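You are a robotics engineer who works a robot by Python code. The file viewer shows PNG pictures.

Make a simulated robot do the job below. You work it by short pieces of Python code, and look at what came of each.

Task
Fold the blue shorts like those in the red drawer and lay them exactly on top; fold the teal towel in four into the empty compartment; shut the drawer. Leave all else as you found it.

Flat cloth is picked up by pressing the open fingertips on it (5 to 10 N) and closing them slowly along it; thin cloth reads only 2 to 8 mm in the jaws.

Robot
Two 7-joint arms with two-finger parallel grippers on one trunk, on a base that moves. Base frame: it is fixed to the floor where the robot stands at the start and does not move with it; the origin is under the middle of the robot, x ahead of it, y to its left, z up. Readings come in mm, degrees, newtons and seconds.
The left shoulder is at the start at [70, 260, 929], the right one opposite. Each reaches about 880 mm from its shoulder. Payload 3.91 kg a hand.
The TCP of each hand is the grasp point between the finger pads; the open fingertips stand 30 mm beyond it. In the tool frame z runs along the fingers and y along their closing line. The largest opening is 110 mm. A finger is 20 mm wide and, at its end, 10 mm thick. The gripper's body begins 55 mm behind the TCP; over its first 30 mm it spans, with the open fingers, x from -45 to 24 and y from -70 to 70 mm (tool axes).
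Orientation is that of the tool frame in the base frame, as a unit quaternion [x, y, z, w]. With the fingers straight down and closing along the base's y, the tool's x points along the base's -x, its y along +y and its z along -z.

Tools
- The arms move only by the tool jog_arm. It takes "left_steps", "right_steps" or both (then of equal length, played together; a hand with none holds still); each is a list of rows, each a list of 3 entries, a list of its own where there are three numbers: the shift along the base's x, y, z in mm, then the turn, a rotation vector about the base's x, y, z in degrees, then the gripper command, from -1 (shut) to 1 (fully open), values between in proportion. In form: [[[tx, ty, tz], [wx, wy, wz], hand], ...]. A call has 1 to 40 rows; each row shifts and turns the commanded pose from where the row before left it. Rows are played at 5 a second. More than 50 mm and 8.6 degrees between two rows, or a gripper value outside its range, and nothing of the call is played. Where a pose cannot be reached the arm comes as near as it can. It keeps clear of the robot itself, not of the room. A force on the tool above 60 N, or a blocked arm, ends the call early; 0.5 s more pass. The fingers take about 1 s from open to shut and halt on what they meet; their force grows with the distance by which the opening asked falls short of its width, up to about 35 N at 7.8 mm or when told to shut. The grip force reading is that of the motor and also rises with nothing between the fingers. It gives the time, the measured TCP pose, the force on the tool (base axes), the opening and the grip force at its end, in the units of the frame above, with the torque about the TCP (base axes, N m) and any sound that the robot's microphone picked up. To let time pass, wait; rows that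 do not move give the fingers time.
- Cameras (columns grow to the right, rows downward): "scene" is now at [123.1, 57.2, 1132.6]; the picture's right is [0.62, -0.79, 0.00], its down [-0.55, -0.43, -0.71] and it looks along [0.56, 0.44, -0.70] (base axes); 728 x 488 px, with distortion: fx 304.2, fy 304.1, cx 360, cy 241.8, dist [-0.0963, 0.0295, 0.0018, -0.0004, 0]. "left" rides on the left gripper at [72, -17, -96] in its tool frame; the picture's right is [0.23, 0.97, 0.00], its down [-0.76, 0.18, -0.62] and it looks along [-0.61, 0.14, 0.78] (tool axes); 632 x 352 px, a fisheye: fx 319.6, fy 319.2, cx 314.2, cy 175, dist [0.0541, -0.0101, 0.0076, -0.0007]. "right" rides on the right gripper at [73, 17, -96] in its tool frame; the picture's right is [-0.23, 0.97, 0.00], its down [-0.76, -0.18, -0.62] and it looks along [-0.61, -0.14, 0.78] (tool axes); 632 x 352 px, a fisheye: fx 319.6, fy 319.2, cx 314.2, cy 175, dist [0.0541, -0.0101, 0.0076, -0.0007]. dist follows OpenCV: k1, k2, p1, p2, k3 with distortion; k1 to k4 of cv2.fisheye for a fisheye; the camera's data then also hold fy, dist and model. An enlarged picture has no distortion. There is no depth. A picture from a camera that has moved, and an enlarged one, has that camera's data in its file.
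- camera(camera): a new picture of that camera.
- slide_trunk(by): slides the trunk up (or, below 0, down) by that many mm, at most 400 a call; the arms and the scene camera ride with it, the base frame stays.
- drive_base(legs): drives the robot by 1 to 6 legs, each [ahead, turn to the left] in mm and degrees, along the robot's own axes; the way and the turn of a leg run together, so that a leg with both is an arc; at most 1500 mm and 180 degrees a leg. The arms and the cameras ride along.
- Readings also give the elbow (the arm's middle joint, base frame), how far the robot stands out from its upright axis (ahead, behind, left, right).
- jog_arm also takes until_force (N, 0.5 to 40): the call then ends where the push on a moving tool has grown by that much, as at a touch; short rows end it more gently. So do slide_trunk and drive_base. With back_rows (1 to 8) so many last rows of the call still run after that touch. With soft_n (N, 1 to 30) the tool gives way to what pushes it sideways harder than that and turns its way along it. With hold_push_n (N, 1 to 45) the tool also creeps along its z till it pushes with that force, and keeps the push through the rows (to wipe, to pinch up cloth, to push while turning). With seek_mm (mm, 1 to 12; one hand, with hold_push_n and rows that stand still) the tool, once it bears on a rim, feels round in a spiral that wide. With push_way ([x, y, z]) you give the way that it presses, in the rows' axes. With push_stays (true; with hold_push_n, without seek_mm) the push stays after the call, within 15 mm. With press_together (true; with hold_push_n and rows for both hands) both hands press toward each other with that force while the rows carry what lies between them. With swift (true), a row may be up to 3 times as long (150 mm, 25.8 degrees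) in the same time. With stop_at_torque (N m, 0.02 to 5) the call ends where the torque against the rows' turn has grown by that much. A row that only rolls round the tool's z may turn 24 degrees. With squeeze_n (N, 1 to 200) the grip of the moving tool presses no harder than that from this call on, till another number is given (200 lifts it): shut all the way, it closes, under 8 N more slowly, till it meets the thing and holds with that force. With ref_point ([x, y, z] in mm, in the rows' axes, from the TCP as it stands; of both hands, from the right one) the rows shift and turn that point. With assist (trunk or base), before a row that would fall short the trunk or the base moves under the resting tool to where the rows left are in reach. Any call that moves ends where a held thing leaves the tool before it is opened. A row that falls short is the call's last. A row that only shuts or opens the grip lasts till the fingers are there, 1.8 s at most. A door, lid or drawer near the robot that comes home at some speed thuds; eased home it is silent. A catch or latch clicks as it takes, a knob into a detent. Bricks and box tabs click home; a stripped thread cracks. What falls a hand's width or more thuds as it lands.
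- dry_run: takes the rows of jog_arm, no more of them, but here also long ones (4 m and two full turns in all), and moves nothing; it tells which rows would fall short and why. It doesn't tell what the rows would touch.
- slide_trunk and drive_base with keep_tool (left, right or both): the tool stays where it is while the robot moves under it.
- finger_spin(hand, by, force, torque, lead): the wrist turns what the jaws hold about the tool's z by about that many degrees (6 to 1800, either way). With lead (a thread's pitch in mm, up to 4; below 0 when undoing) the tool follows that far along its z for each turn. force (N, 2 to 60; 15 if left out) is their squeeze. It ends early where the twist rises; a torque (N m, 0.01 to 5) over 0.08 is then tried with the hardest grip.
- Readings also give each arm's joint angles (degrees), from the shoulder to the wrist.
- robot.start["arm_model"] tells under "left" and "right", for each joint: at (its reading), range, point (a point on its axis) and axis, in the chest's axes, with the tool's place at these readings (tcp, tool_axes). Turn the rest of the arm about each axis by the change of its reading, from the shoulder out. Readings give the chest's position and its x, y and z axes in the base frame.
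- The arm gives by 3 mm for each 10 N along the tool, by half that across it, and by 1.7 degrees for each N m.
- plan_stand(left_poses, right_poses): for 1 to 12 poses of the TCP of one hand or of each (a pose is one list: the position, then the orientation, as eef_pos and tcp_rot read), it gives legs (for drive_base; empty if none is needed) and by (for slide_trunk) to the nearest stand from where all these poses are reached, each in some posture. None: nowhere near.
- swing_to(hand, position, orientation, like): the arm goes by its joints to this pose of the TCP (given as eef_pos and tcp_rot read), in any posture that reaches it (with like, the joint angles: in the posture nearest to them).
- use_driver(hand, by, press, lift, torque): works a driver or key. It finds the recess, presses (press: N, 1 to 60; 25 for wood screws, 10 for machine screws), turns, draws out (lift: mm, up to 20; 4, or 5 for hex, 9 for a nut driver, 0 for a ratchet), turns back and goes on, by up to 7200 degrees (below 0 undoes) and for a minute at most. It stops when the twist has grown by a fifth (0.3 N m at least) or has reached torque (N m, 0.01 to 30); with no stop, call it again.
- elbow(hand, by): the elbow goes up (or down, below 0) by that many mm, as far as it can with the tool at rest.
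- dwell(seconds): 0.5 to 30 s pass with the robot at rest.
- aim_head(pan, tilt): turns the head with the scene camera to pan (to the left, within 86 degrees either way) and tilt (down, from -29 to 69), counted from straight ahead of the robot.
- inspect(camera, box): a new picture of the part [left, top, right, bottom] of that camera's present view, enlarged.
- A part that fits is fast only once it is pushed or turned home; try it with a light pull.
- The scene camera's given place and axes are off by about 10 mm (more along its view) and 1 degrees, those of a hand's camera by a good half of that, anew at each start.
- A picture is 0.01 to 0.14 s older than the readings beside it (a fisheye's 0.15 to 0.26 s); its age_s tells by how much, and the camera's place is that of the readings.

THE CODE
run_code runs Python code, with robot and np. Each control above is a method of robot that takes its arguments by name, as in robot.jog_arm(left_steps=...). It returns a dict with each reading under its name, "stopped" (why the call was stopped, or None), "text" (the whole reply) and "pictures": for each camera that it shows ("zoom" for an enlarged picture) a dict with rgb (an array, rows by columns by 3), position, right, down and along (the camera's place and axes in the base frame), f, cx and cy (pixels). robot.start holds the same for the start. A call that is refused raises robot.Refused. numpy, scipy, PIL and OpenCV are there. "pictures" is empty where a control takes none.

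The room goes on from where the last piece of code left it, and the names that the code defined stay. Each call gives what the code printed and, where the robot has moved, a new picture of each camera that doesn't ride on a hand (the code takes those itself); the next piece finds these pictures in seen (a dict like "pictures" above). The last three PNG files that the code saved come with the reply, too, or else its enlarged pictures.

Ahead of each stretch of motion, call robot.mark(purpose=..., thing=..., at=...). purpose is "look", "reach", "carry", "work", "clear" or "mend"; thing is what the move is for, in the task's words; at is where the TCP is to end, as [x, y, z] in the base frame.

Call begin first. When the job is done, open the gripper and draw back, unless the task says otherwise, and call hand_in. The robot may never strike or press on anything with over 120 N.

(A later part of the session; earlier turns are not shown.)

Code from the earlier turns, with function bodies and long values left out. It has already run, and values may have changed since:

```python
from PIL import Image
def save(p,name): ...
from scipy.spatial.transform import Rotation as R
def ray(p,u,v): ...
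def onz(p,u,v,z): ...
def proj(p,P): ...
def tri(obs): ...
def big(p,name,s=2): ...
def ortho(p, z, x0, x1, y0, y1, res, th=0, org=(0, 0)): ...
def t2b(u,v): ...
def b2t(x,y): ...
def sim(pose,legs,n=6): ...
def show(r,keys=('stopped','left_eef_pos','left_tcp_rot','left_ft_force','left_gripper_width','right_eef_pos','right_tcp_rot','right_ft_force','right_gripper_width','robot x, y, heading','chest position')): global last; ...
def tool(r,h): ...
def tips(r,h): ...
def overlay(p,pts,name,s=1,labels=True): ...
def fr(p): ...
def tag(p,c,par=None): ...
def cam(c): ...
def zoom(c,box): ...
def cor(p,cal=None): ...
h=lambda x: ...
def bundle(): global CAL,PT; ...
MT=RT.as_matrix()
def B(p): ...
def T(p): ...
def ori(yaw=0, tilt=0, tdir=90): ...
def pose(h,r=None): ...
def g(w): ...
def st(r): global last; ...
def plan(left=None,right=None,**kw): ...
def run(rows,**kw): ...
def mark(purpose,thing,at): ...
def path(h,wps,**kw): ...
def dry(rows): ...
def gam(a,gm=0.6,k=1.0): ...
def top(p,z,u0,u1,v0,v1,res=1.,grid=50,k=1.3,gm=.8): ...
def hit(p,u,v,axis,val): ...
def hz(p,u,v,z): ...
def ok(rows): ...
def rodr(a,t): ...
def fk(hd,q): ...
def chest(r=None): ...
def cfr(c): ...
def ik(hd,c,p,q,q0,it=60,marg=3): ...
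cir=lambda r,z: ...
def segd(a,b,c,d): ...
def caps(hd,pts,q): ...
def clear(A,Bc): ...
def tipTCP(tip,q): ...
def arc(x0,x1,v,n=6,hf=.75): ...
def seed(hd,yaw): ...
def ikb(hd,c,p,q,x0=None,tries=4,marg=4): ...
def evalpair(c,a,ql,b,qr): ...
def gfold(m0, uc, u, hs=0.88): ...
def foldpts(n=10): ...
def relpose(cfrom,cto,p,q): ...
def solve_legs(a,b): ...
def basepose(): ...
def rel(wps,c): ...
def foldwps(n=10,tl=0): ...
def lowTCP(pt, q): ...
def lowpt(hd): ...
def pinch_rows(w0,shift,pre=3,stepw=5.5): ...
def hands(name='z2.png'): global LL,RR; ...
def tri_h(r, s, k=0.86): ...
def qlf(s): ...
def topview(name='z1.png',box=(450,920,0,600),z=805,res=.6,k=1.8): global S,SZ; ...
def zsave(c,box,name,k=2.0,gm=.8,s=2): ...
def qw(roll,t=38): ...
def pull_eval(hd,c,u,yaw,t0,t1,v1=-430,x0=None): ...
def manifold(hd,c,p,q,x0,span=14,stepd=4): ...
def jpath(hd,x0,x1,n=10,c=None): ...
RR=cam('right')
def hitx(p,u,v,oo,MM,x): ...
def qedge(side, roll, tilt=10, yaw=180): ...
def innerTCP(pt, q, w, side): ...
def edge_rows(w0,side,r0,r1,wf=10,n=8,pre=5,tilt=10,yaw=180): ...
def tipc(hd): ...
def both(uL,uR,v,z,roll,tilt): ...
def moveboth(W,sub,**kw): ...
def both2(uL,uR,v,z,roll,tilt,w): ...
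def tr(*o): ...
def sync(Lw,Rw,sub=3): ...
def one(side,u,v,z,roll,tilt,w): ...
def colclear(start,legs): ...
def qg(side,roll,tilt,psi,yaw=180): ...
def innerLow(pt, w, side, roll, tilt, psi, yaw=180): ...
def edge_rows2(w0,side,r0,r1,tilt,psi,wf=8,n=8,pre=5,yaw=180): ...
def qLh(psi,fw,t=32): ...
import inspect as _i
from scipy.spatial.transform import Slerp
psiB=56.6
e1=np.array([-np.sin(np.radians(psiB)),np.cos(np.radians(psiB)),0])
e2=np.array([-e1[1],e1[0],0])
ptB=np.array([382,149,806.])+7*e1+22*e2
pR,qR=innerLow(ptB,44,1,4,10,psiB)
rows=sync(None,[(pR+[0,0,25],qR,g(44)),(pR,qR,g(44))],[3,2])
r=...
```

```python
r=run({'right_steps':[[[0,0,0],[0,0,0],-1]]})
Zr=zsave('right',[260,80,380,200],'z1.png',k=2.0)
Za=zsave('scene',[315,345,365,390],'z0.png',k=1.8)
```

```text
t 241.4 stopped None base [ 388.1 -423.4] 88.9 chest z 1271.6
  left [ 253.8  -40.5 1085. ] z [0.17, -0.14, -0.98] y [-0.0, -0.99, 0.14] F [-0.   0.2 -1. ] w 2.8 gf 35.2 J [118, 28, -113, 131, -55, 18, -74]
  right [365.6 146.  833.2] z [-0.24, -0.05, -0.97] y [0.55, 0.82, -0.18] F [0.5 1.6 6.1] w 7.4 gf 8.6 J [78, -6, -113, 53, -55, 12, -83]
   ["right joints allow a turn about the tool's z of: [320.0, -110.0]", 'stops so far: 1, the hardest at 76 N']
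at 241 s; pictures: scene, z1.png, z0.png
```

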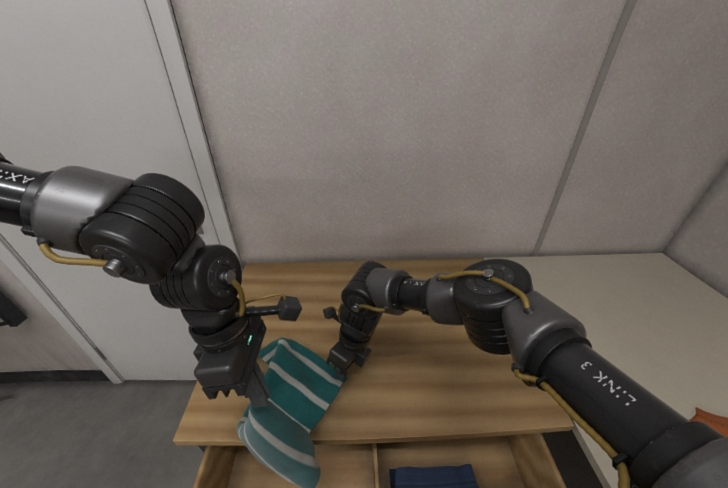

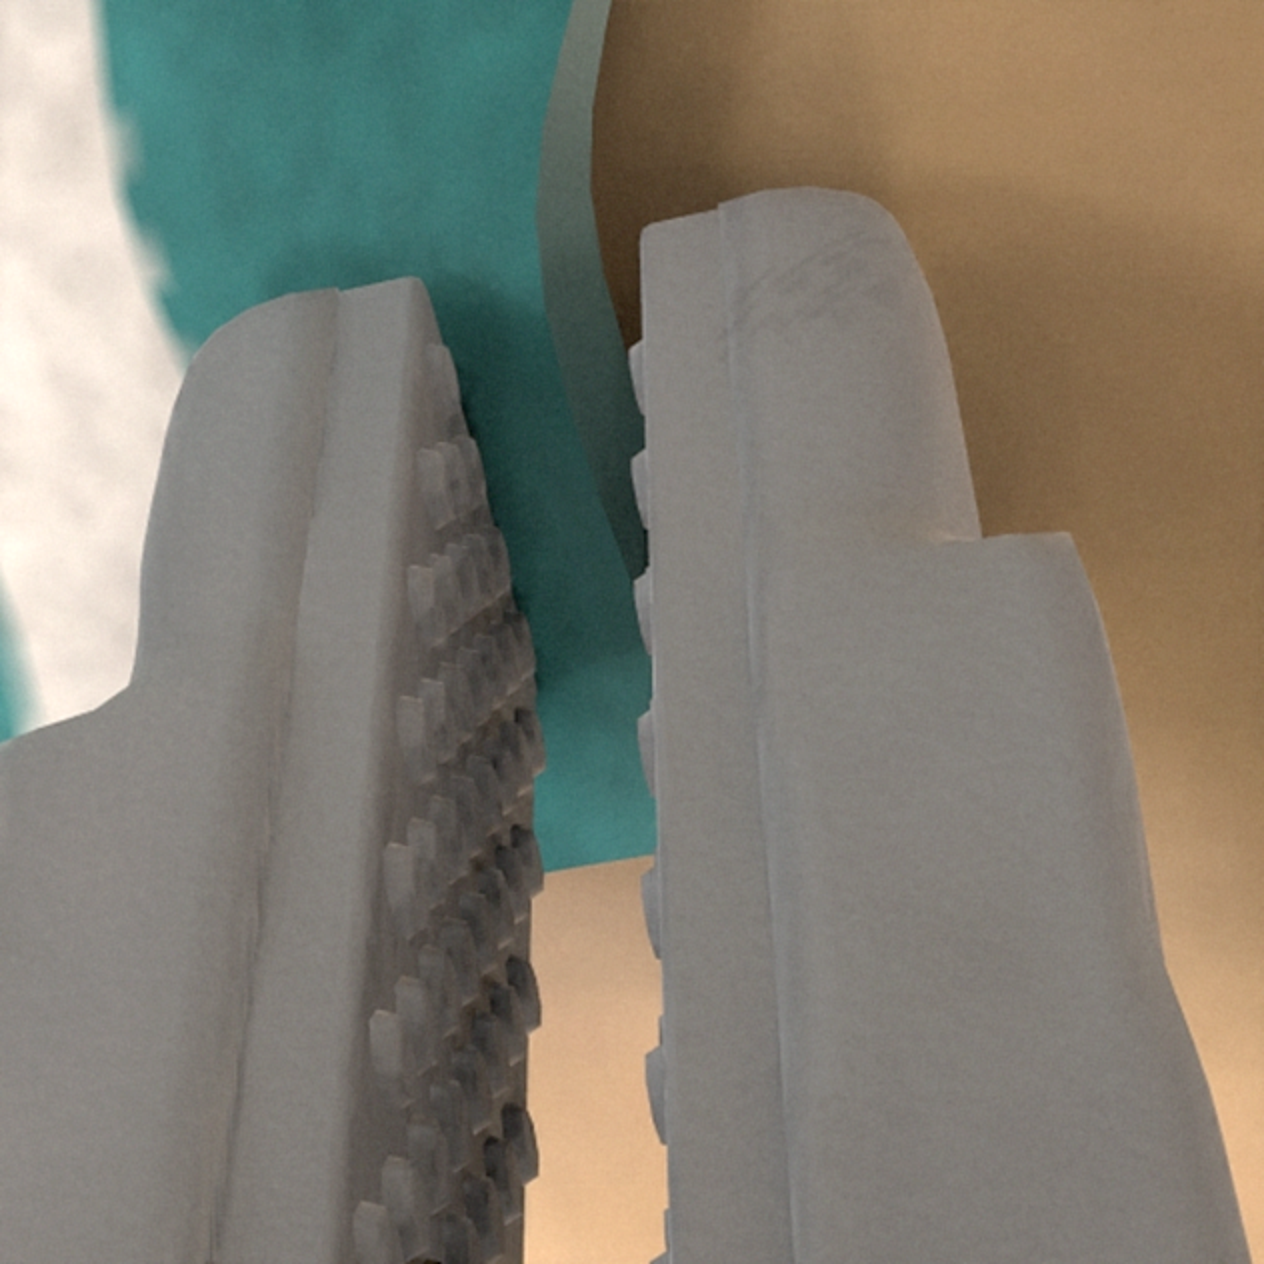

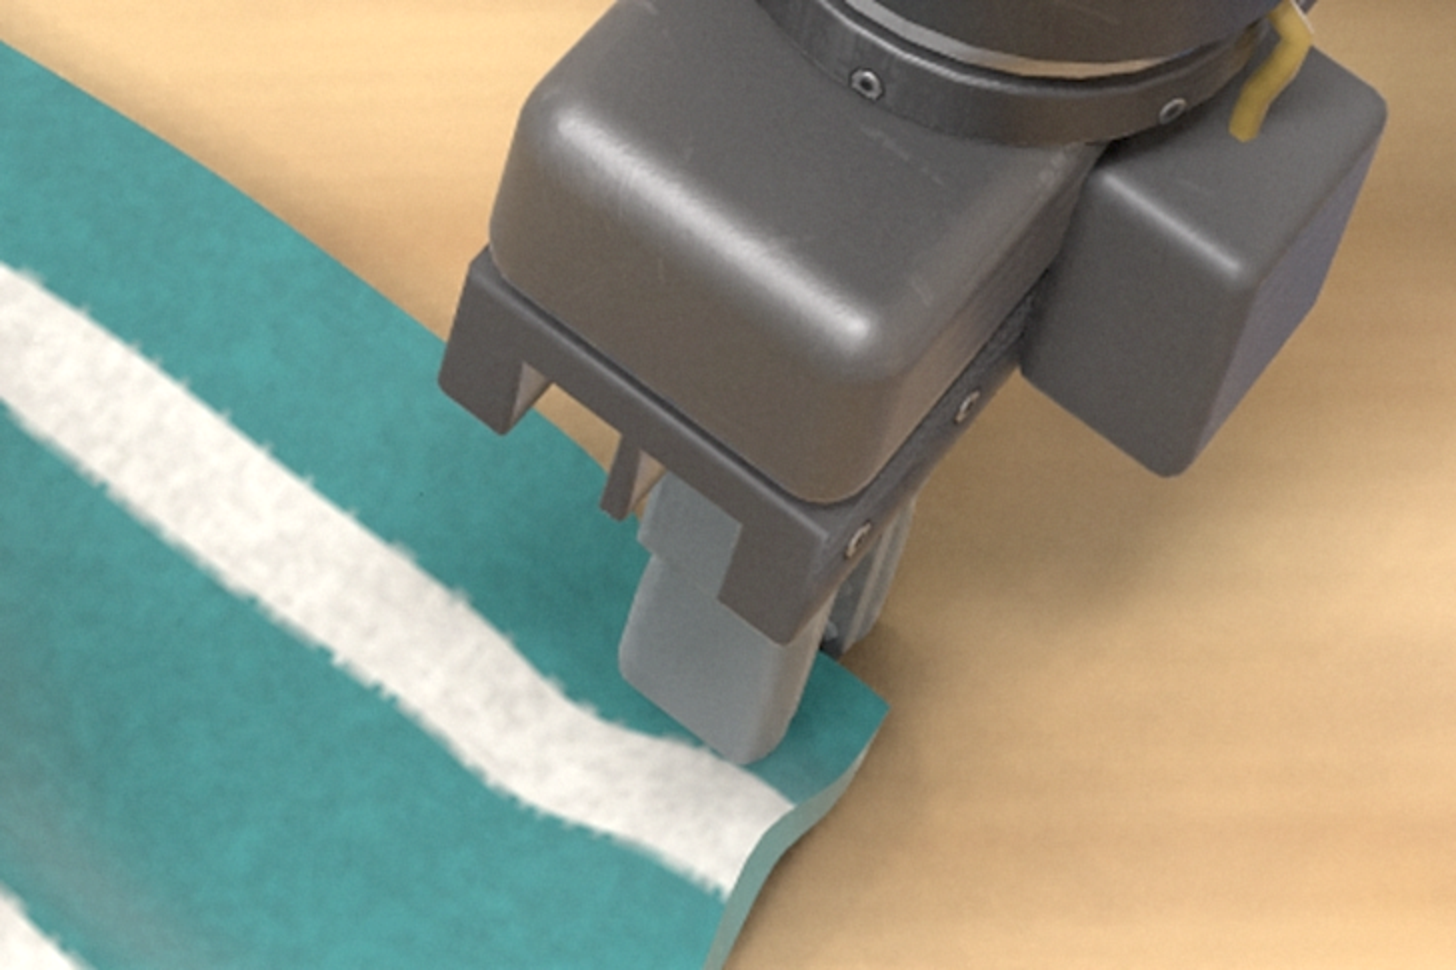

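```python
r=robot.dwell(seconds=0.6);st(r);print(r['text'])
Zr=zsave('right',[260,80,380,200],'z1.png',k=2.0)
```

```text
t 242.0 stopped None base [ 388.1 -423.4] 88.9 chest z 1271.6
  left [ 253.9  -40.5 1085.1] z [0.17, -0.14, -0.98] y [-0.0, -0.99, 0.14] F [ 0.2  0.2 -0.8] w 2.8 gf 35.0 J [118, 28, -113, 131, -55, 18, -74]
  right [365.6 146.  833.2] z [-0.24, -0.05, -0.97] y [0.55, 0.82, -0.18] F [0.2 1.8 6. ] w 7.6 gf 9.7 J [78, -6, -113, 53, -55, 12, -83]
   ['stops so far: 1, the hardest at 76 N']
clock: 242.0
left_eef_pos: [761.7, 177.8, 1085.1]
left_tcp_rot: [0.974, 0.201, 0.095, 0.052]
left_ft_force: [0.1, 0.3, -0.8]
left_mean force: [-0.03, 0.26, -0.98]
left_wrist_torque: [0.04, 0.02, -0.01]
left_gripper_width: 2.8
left_gripper_force: 35.0
left_joint angles: [118.2, 27.8, -112.8, 131.2, -55.4, 18.4, -74.4]
left_elbow: [510.0, 80.0, 1426.0]
right_eef_pos: [792.2, 393.0, 833.2]
right_tcp_rot: [0.101, 0.987, -0.079, -0.095]
right_ft_force: [-0.5, 1.7, 6.0]
right_mean force: [-0.45, 1.45, 6.06]
right_wrist_torque: [-0.04, -0.02, 0.01]
right_gripper_width: 7.6
right_gripper_force: 9.7
right_joint angles: [78.5, -5.7, -112.7, 53.1, -54.9, 12.3, -83.1]
right_elbow: [1052.0, 354.0, 1186.0]
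trunk travel left (down, up): [-782.0, 158.0]
robot x, y, heading: [1034.1, -123.0, 111.8]
stands out: [650.0, 280.0, 480.0, 320.0]
chest position: [1034.0, -121.5, 1271.6]
chest axes: [[-0.3729, 0.9279, 0.0002], [-0.9279, -0.3729, 0.0], [0.0, -0.0002, 1.0]]
head pan, tilt: [0.1, 35.0]
stops so far: 1, the hardest at 76 N
at 242 s; pictures: scene, z1.png
```

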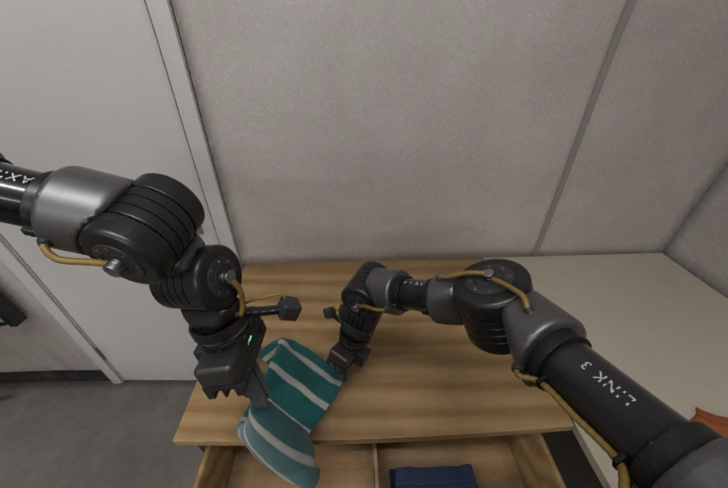

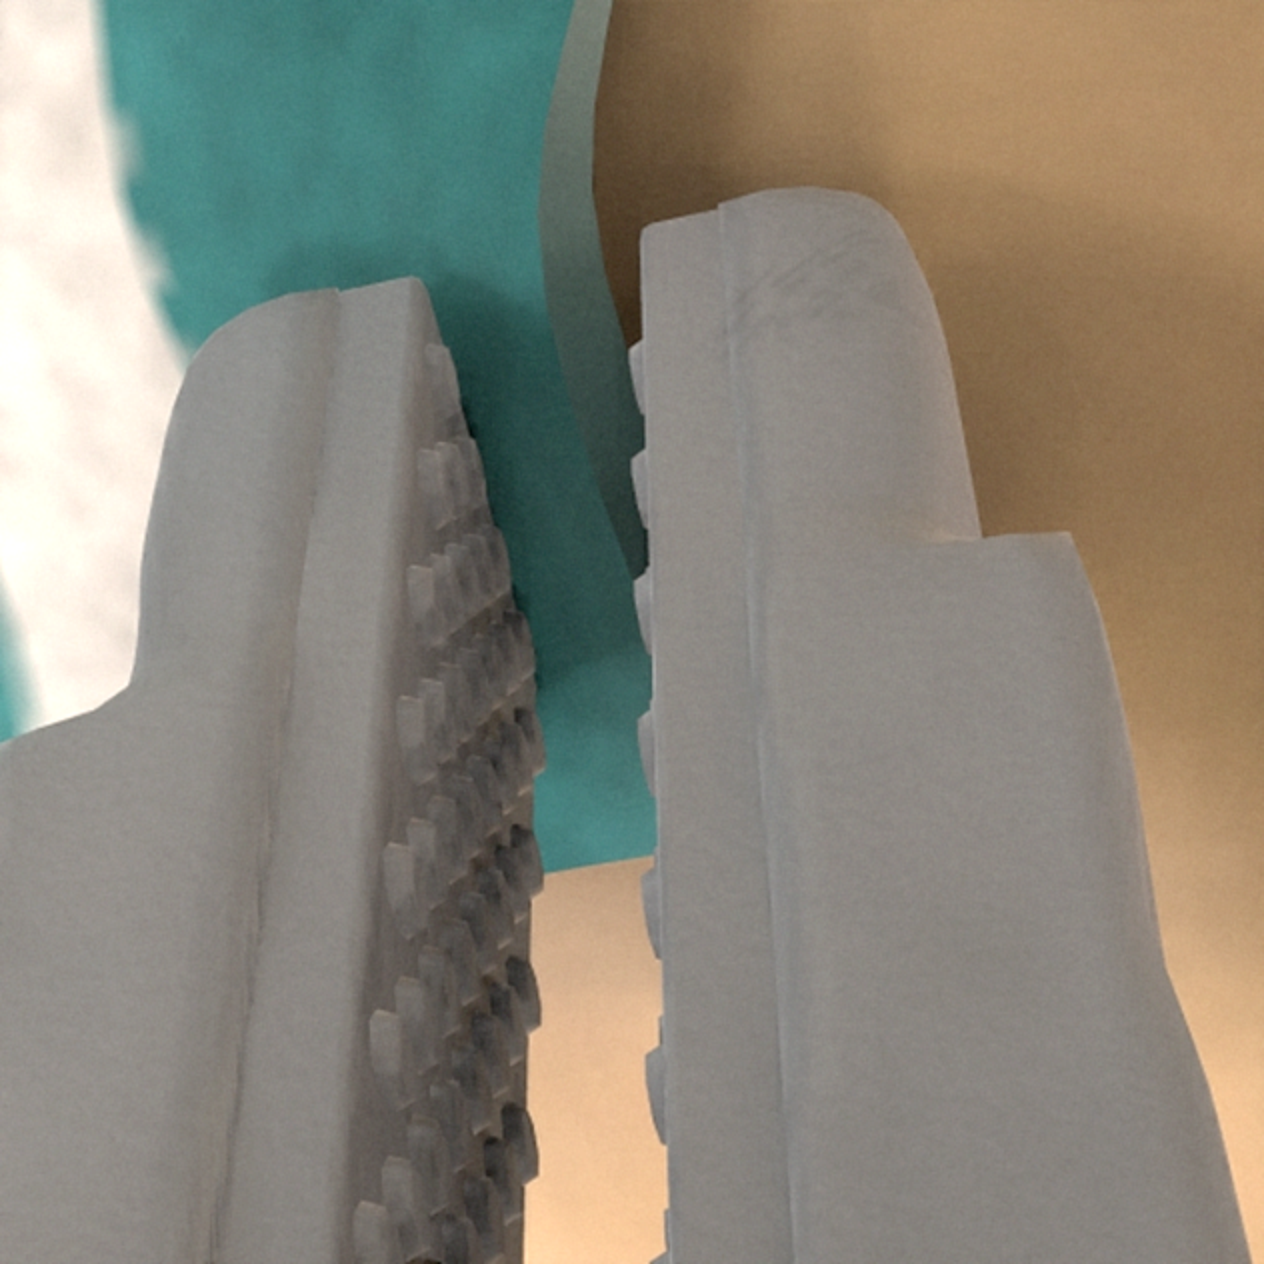

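```python
r=run({'right_steps':[[[0,0,0],[0,0,0],-1]]*2},squeeze_n=40)
Zr=zsave('right',[260,80,380,200],'z1.png',k=2.0)
```

```text
t 242.5 stopped None base [ 388.1 -423.4] 88.9 chest z 1271.6
  left [ 253.9  -40.5 1085.1] z [0.17, -0.14, -0.98] y [-0.0, -0.99, 0.14] F [-0.   0.2 -1.1] w 2.8 gf 34.8 J [118, 28, -113, 131, -55, 18, -74]
  right [365.6 146.  833.2] z [-0.24, -0.05, -0.97] y [0.55, 0.82, -0.18] F [0.2 1.3 5.9] w 7.6 gf 8.4 J [78, -6, -113, 53, -55, 12, -83]
   ["right joints allow a turn about the tool's z of: [320.0, -110.0]", 'stops so far: 1, the hardest at 76 N']
at 243 s; pictures: scene, z1.png
```

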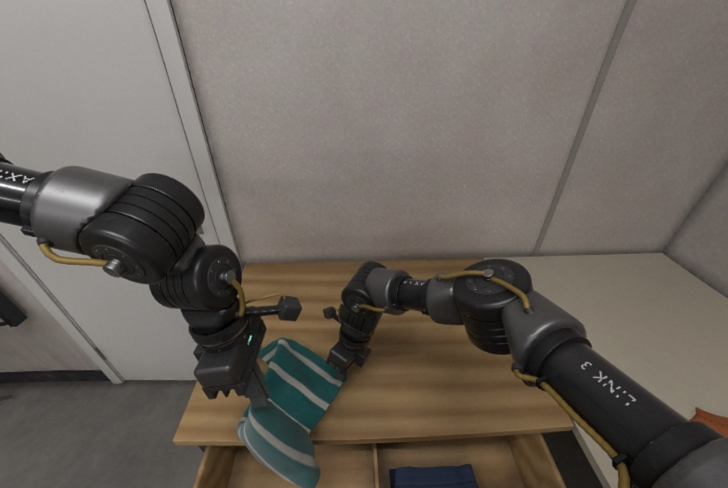

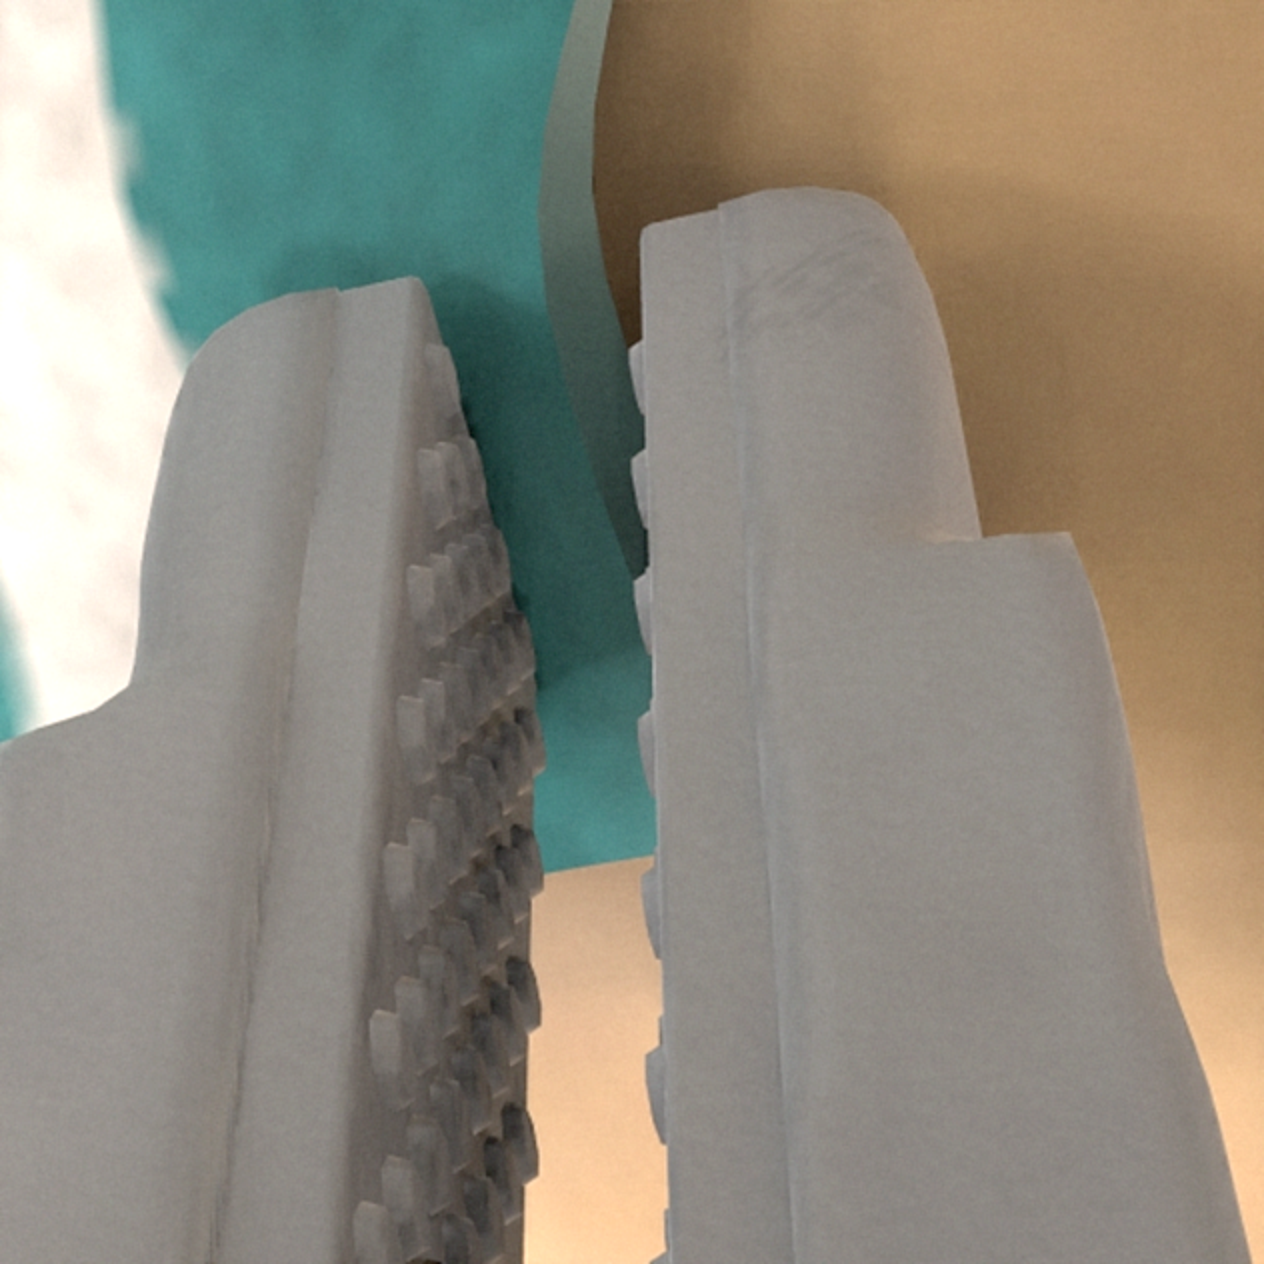

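```python
p0,q0=pose('right')
mark('work','teal towel',p0+[8,0,35])
rows={'right_steps':[[(MT@np.array(d,float)).tolist(),[0,0,0],-1] for d in ([0,0,1.5],[0,0,1.5],[0,0,3],[2,0,9],[6,0,20])]}
r=run(rows,squeeze_n=200)
Zr=zsave('right',[220,20,420,220],'z1.png',k=2.0)
Za=zsave('scene',[305,335,375,395],'z0.png',k=1.8)
```

```text
t 244.2 stopped None base [ 388.1 -423.4] 88.9 chest z 1271.6
  left [ 253.6  -39.9 1084.9] z [0.17, -0.14, -0.98] y [-0.0, -0.99, 0.14] F [ 0.1  0.4 -1.2] w 2.8 gf 34.8 J [118, 28, -113, 131, -55, 18, -74]
  right [372.9 145.  865.7] z [-0.24, -0.05, -0.97] y [0.55, 0.82, -0.18] F [-0.5  0.2  0.1] w 2.4 gf 35.2 J [82, -3, -110, 60, -58, 11, -80]
   ["right joints allow a turn about the tool's z of: [280.0, -120.0]", 'stops so far: 1, the hardest at 76 N']
at 244 s; pictures: scene, z1.png, z0.png
```

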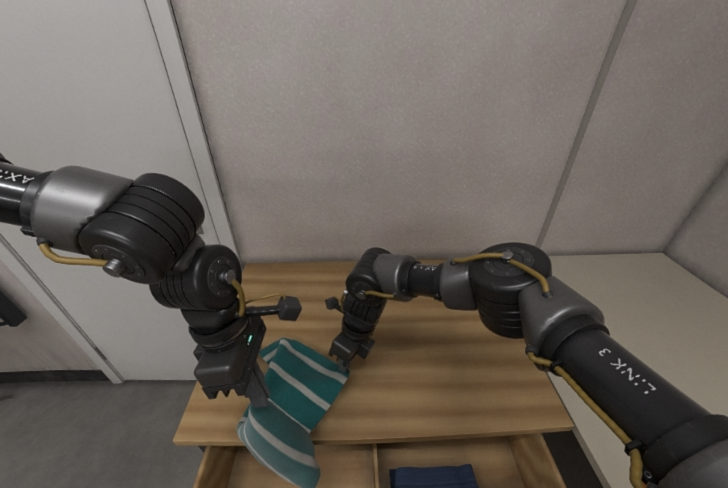

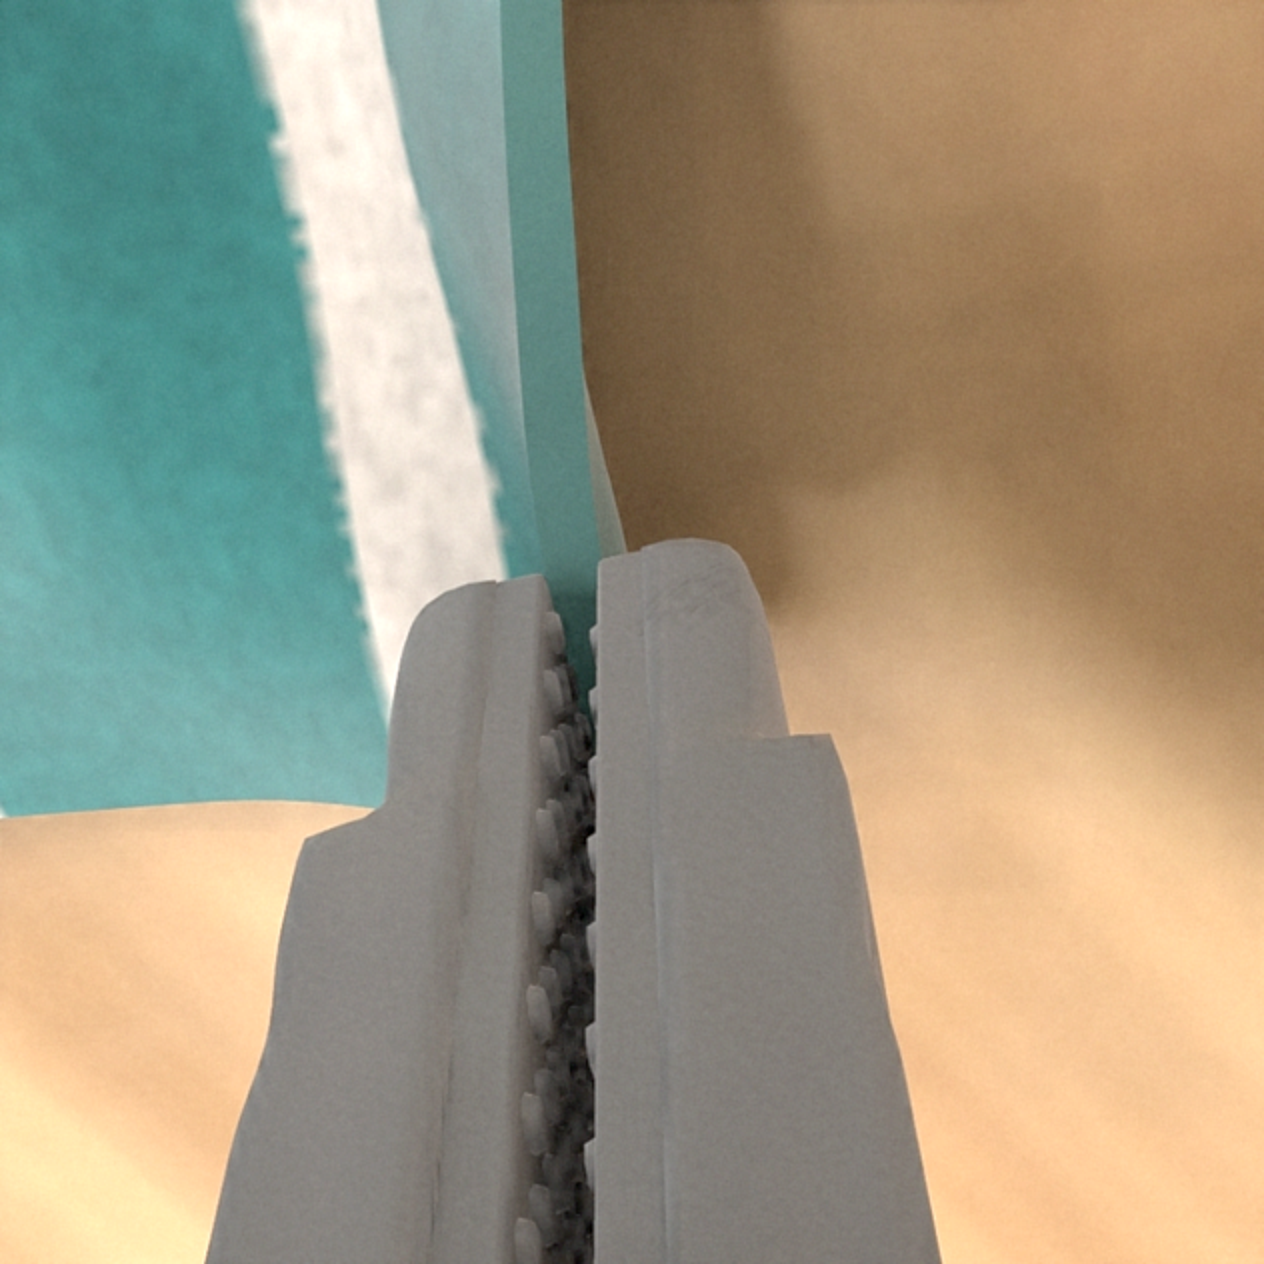

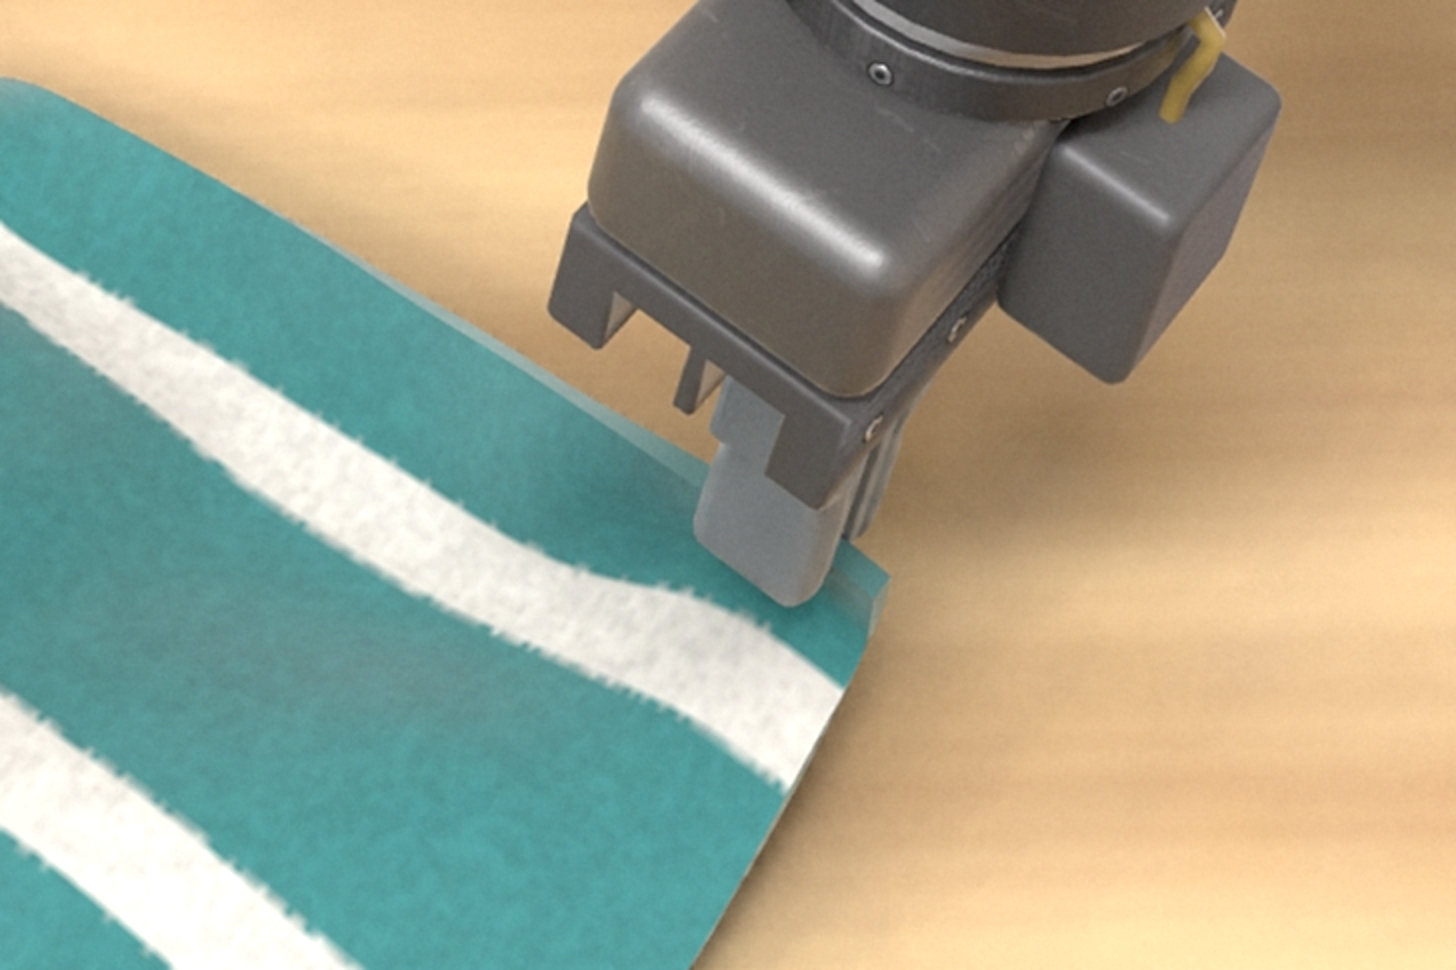

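```python
qa=qLh(-85,-10,10);qb=qLh(-75,-12,10)
Lw=[(tipTCP([252,-105,940],qa),qa,-1),(tipTCP([245,-160,815],qb),qb,-1)]
rows=sync(Lw,None,[4,4])
rows['left_steps']+= [[[0,0,0],[0,0,0],g(30)]]
psiC=-44
pL,qL=innerLow([156,203,885],44,-1,3,10,psiC)
for p,q,_ in Lw+[(pL,qL,0)]:
    x,e,pts=ikb('left',chest(),p,q,np.array(last['left_joint angles']));print(np.round(x),round(e,1),np.round(pts[3]))
if ok(rows):
    mark('carry','teal towel',Lw[-1][0]);r=run(rows)
    if not r['stopped']:
        p0,q0=pose('left');qm=Slerp([0,1],R.concatenate([q0,qL]))([.25,.65])
        Lw=[(p0+[-20,20,85],qm[0],g(44)),(np.array([175,40,960.]),qm[1],g(44)),(pL,qL,g(44))]
        rows=sync(Lw,None,[2,4,4])
        if ok(rows):
            mark('reach','teal towel',pL);r=run(rows)
    hands();topview('z1.png',box=(40,520,-60,340),z=803,res=.45)
```

```text
[ 102.   25. -120.  138.  -53.   -5.  -67.] 0.1 [  -0.    5. 1330.]
[  81.   23. -128.  133.  -50.  -26.  -65.] 0.0 [  12.    6. 1197.]
[  94.   25. -124.   71.  -49.   15.  -82.] 0.0 [  -3.    9. 1281.]
9 rows: every row is in reach
t 247.4 stopped None base [ 388.1 -423.4] 88.9 chest z 1271.7
  left [ 241.8 -155.7  844.2] z [0.18, -0.16, -0.97] y [0.25, -0.95, 0.2] F [ 0.1  0.2 -0.5] w 29.8 gf 0.1 J [81, 23, -127, 133, -50, -26, -65]
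  right [373.1 144.9 865.5] z [-0.24, -0.05, -0.97] y [0.55, 0.82, -0.18] F [-0.2  0.1  0. ] w 2.4 gf 34.8 J [82, -3, -110, 60, -58, 11, -81]
   ["left joints allow a turn about the tool's z of: [100.0, -230.0]", 'stops so far: 1, the hardest at 76 N']
13 rows: every row is in reach
t 250.8 stopped None base [ 388.1 -423.4] 88.9 chest z 1271.5
  left [141.9 222.  915.6] z [0.16, 0.09, -0.98] y [0.72, -0.7, 0.05] F [-0.2  0.3 -0.9] w 43.8 gf 0.1 J [94, 25, -124, 71, -50, 15, -82]
  right [372.7 144.2 865.8] z [-0.24, -0.05, -0.97] y [0.54, 0.82, -0.17] F [-0.6 -0.1  0. ] w 2.4 gf 35.3 J [82, -3, -110, 60, -58, 11, -80]
   ["left joints allow a turn about the tool's z of: [100.0, -270.0]", 'stops so far: 1, the hardest at 76 N']
at 251 s; pictures: scene, z2.png, z1.png
```

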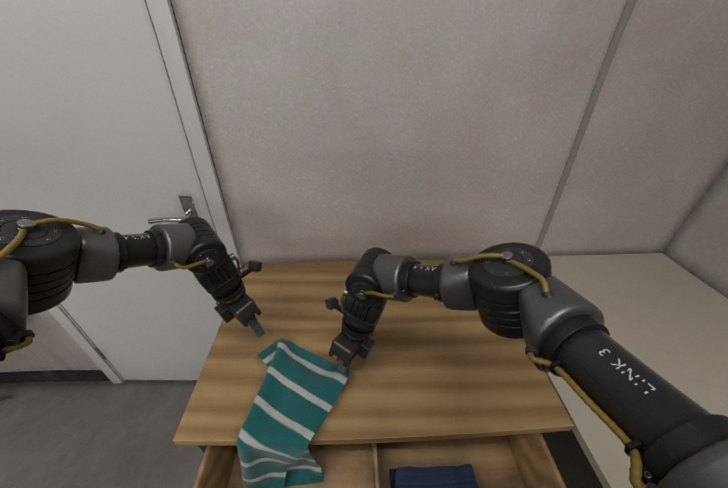

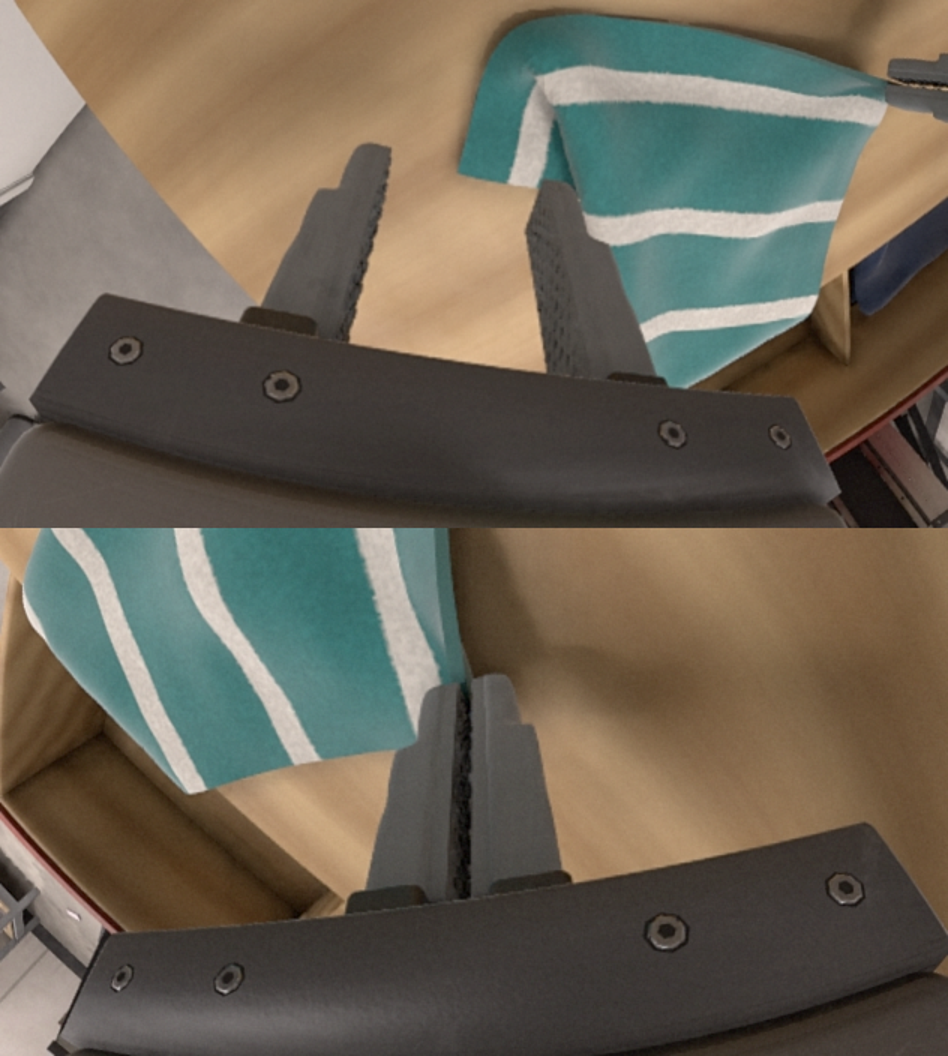

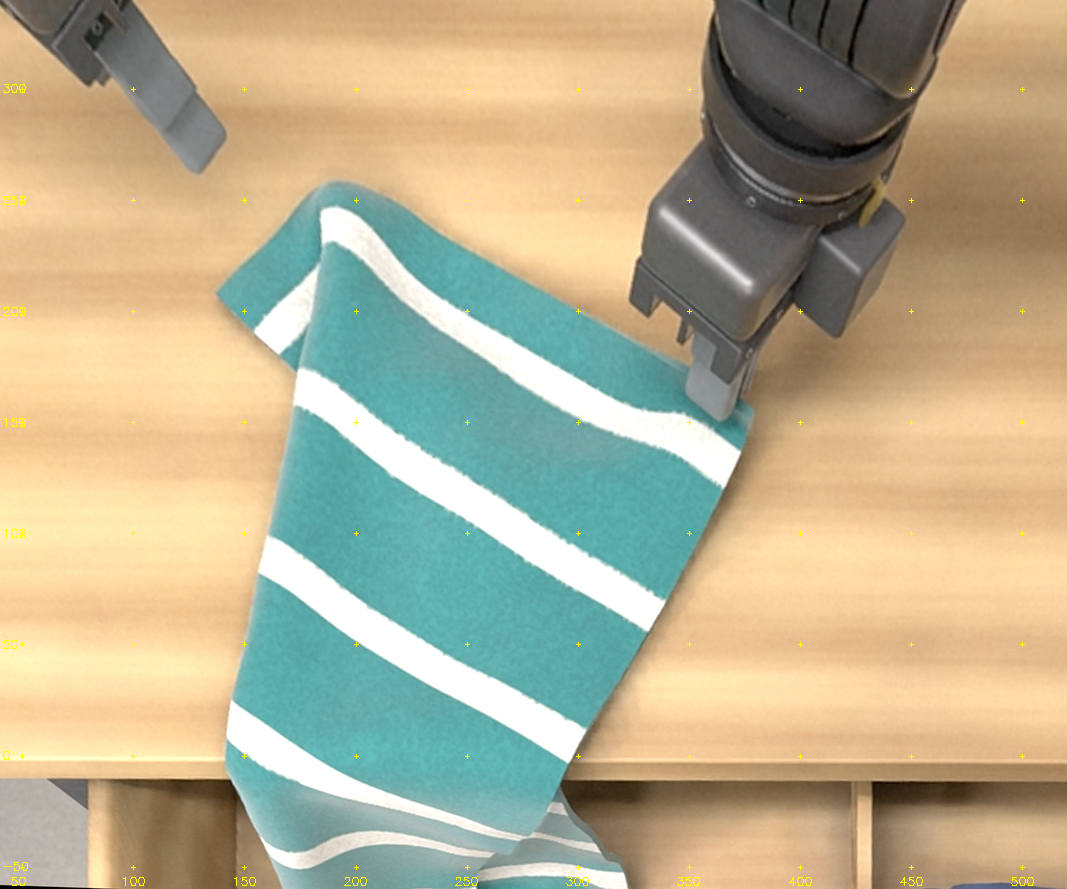

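```python
Zl=zsave('left',[270,0,430,160],'z1.png',k=2.0)
Za=zsave('scene',[245,325,305,380],'z0.png',k=1.6)
Image.fromarray(top(Zl,804,100,240,150,290,.16,k=2)).save('z2.png')
```

```text
at 251 s; pictures: z1.png, z0.png, z2.png
```

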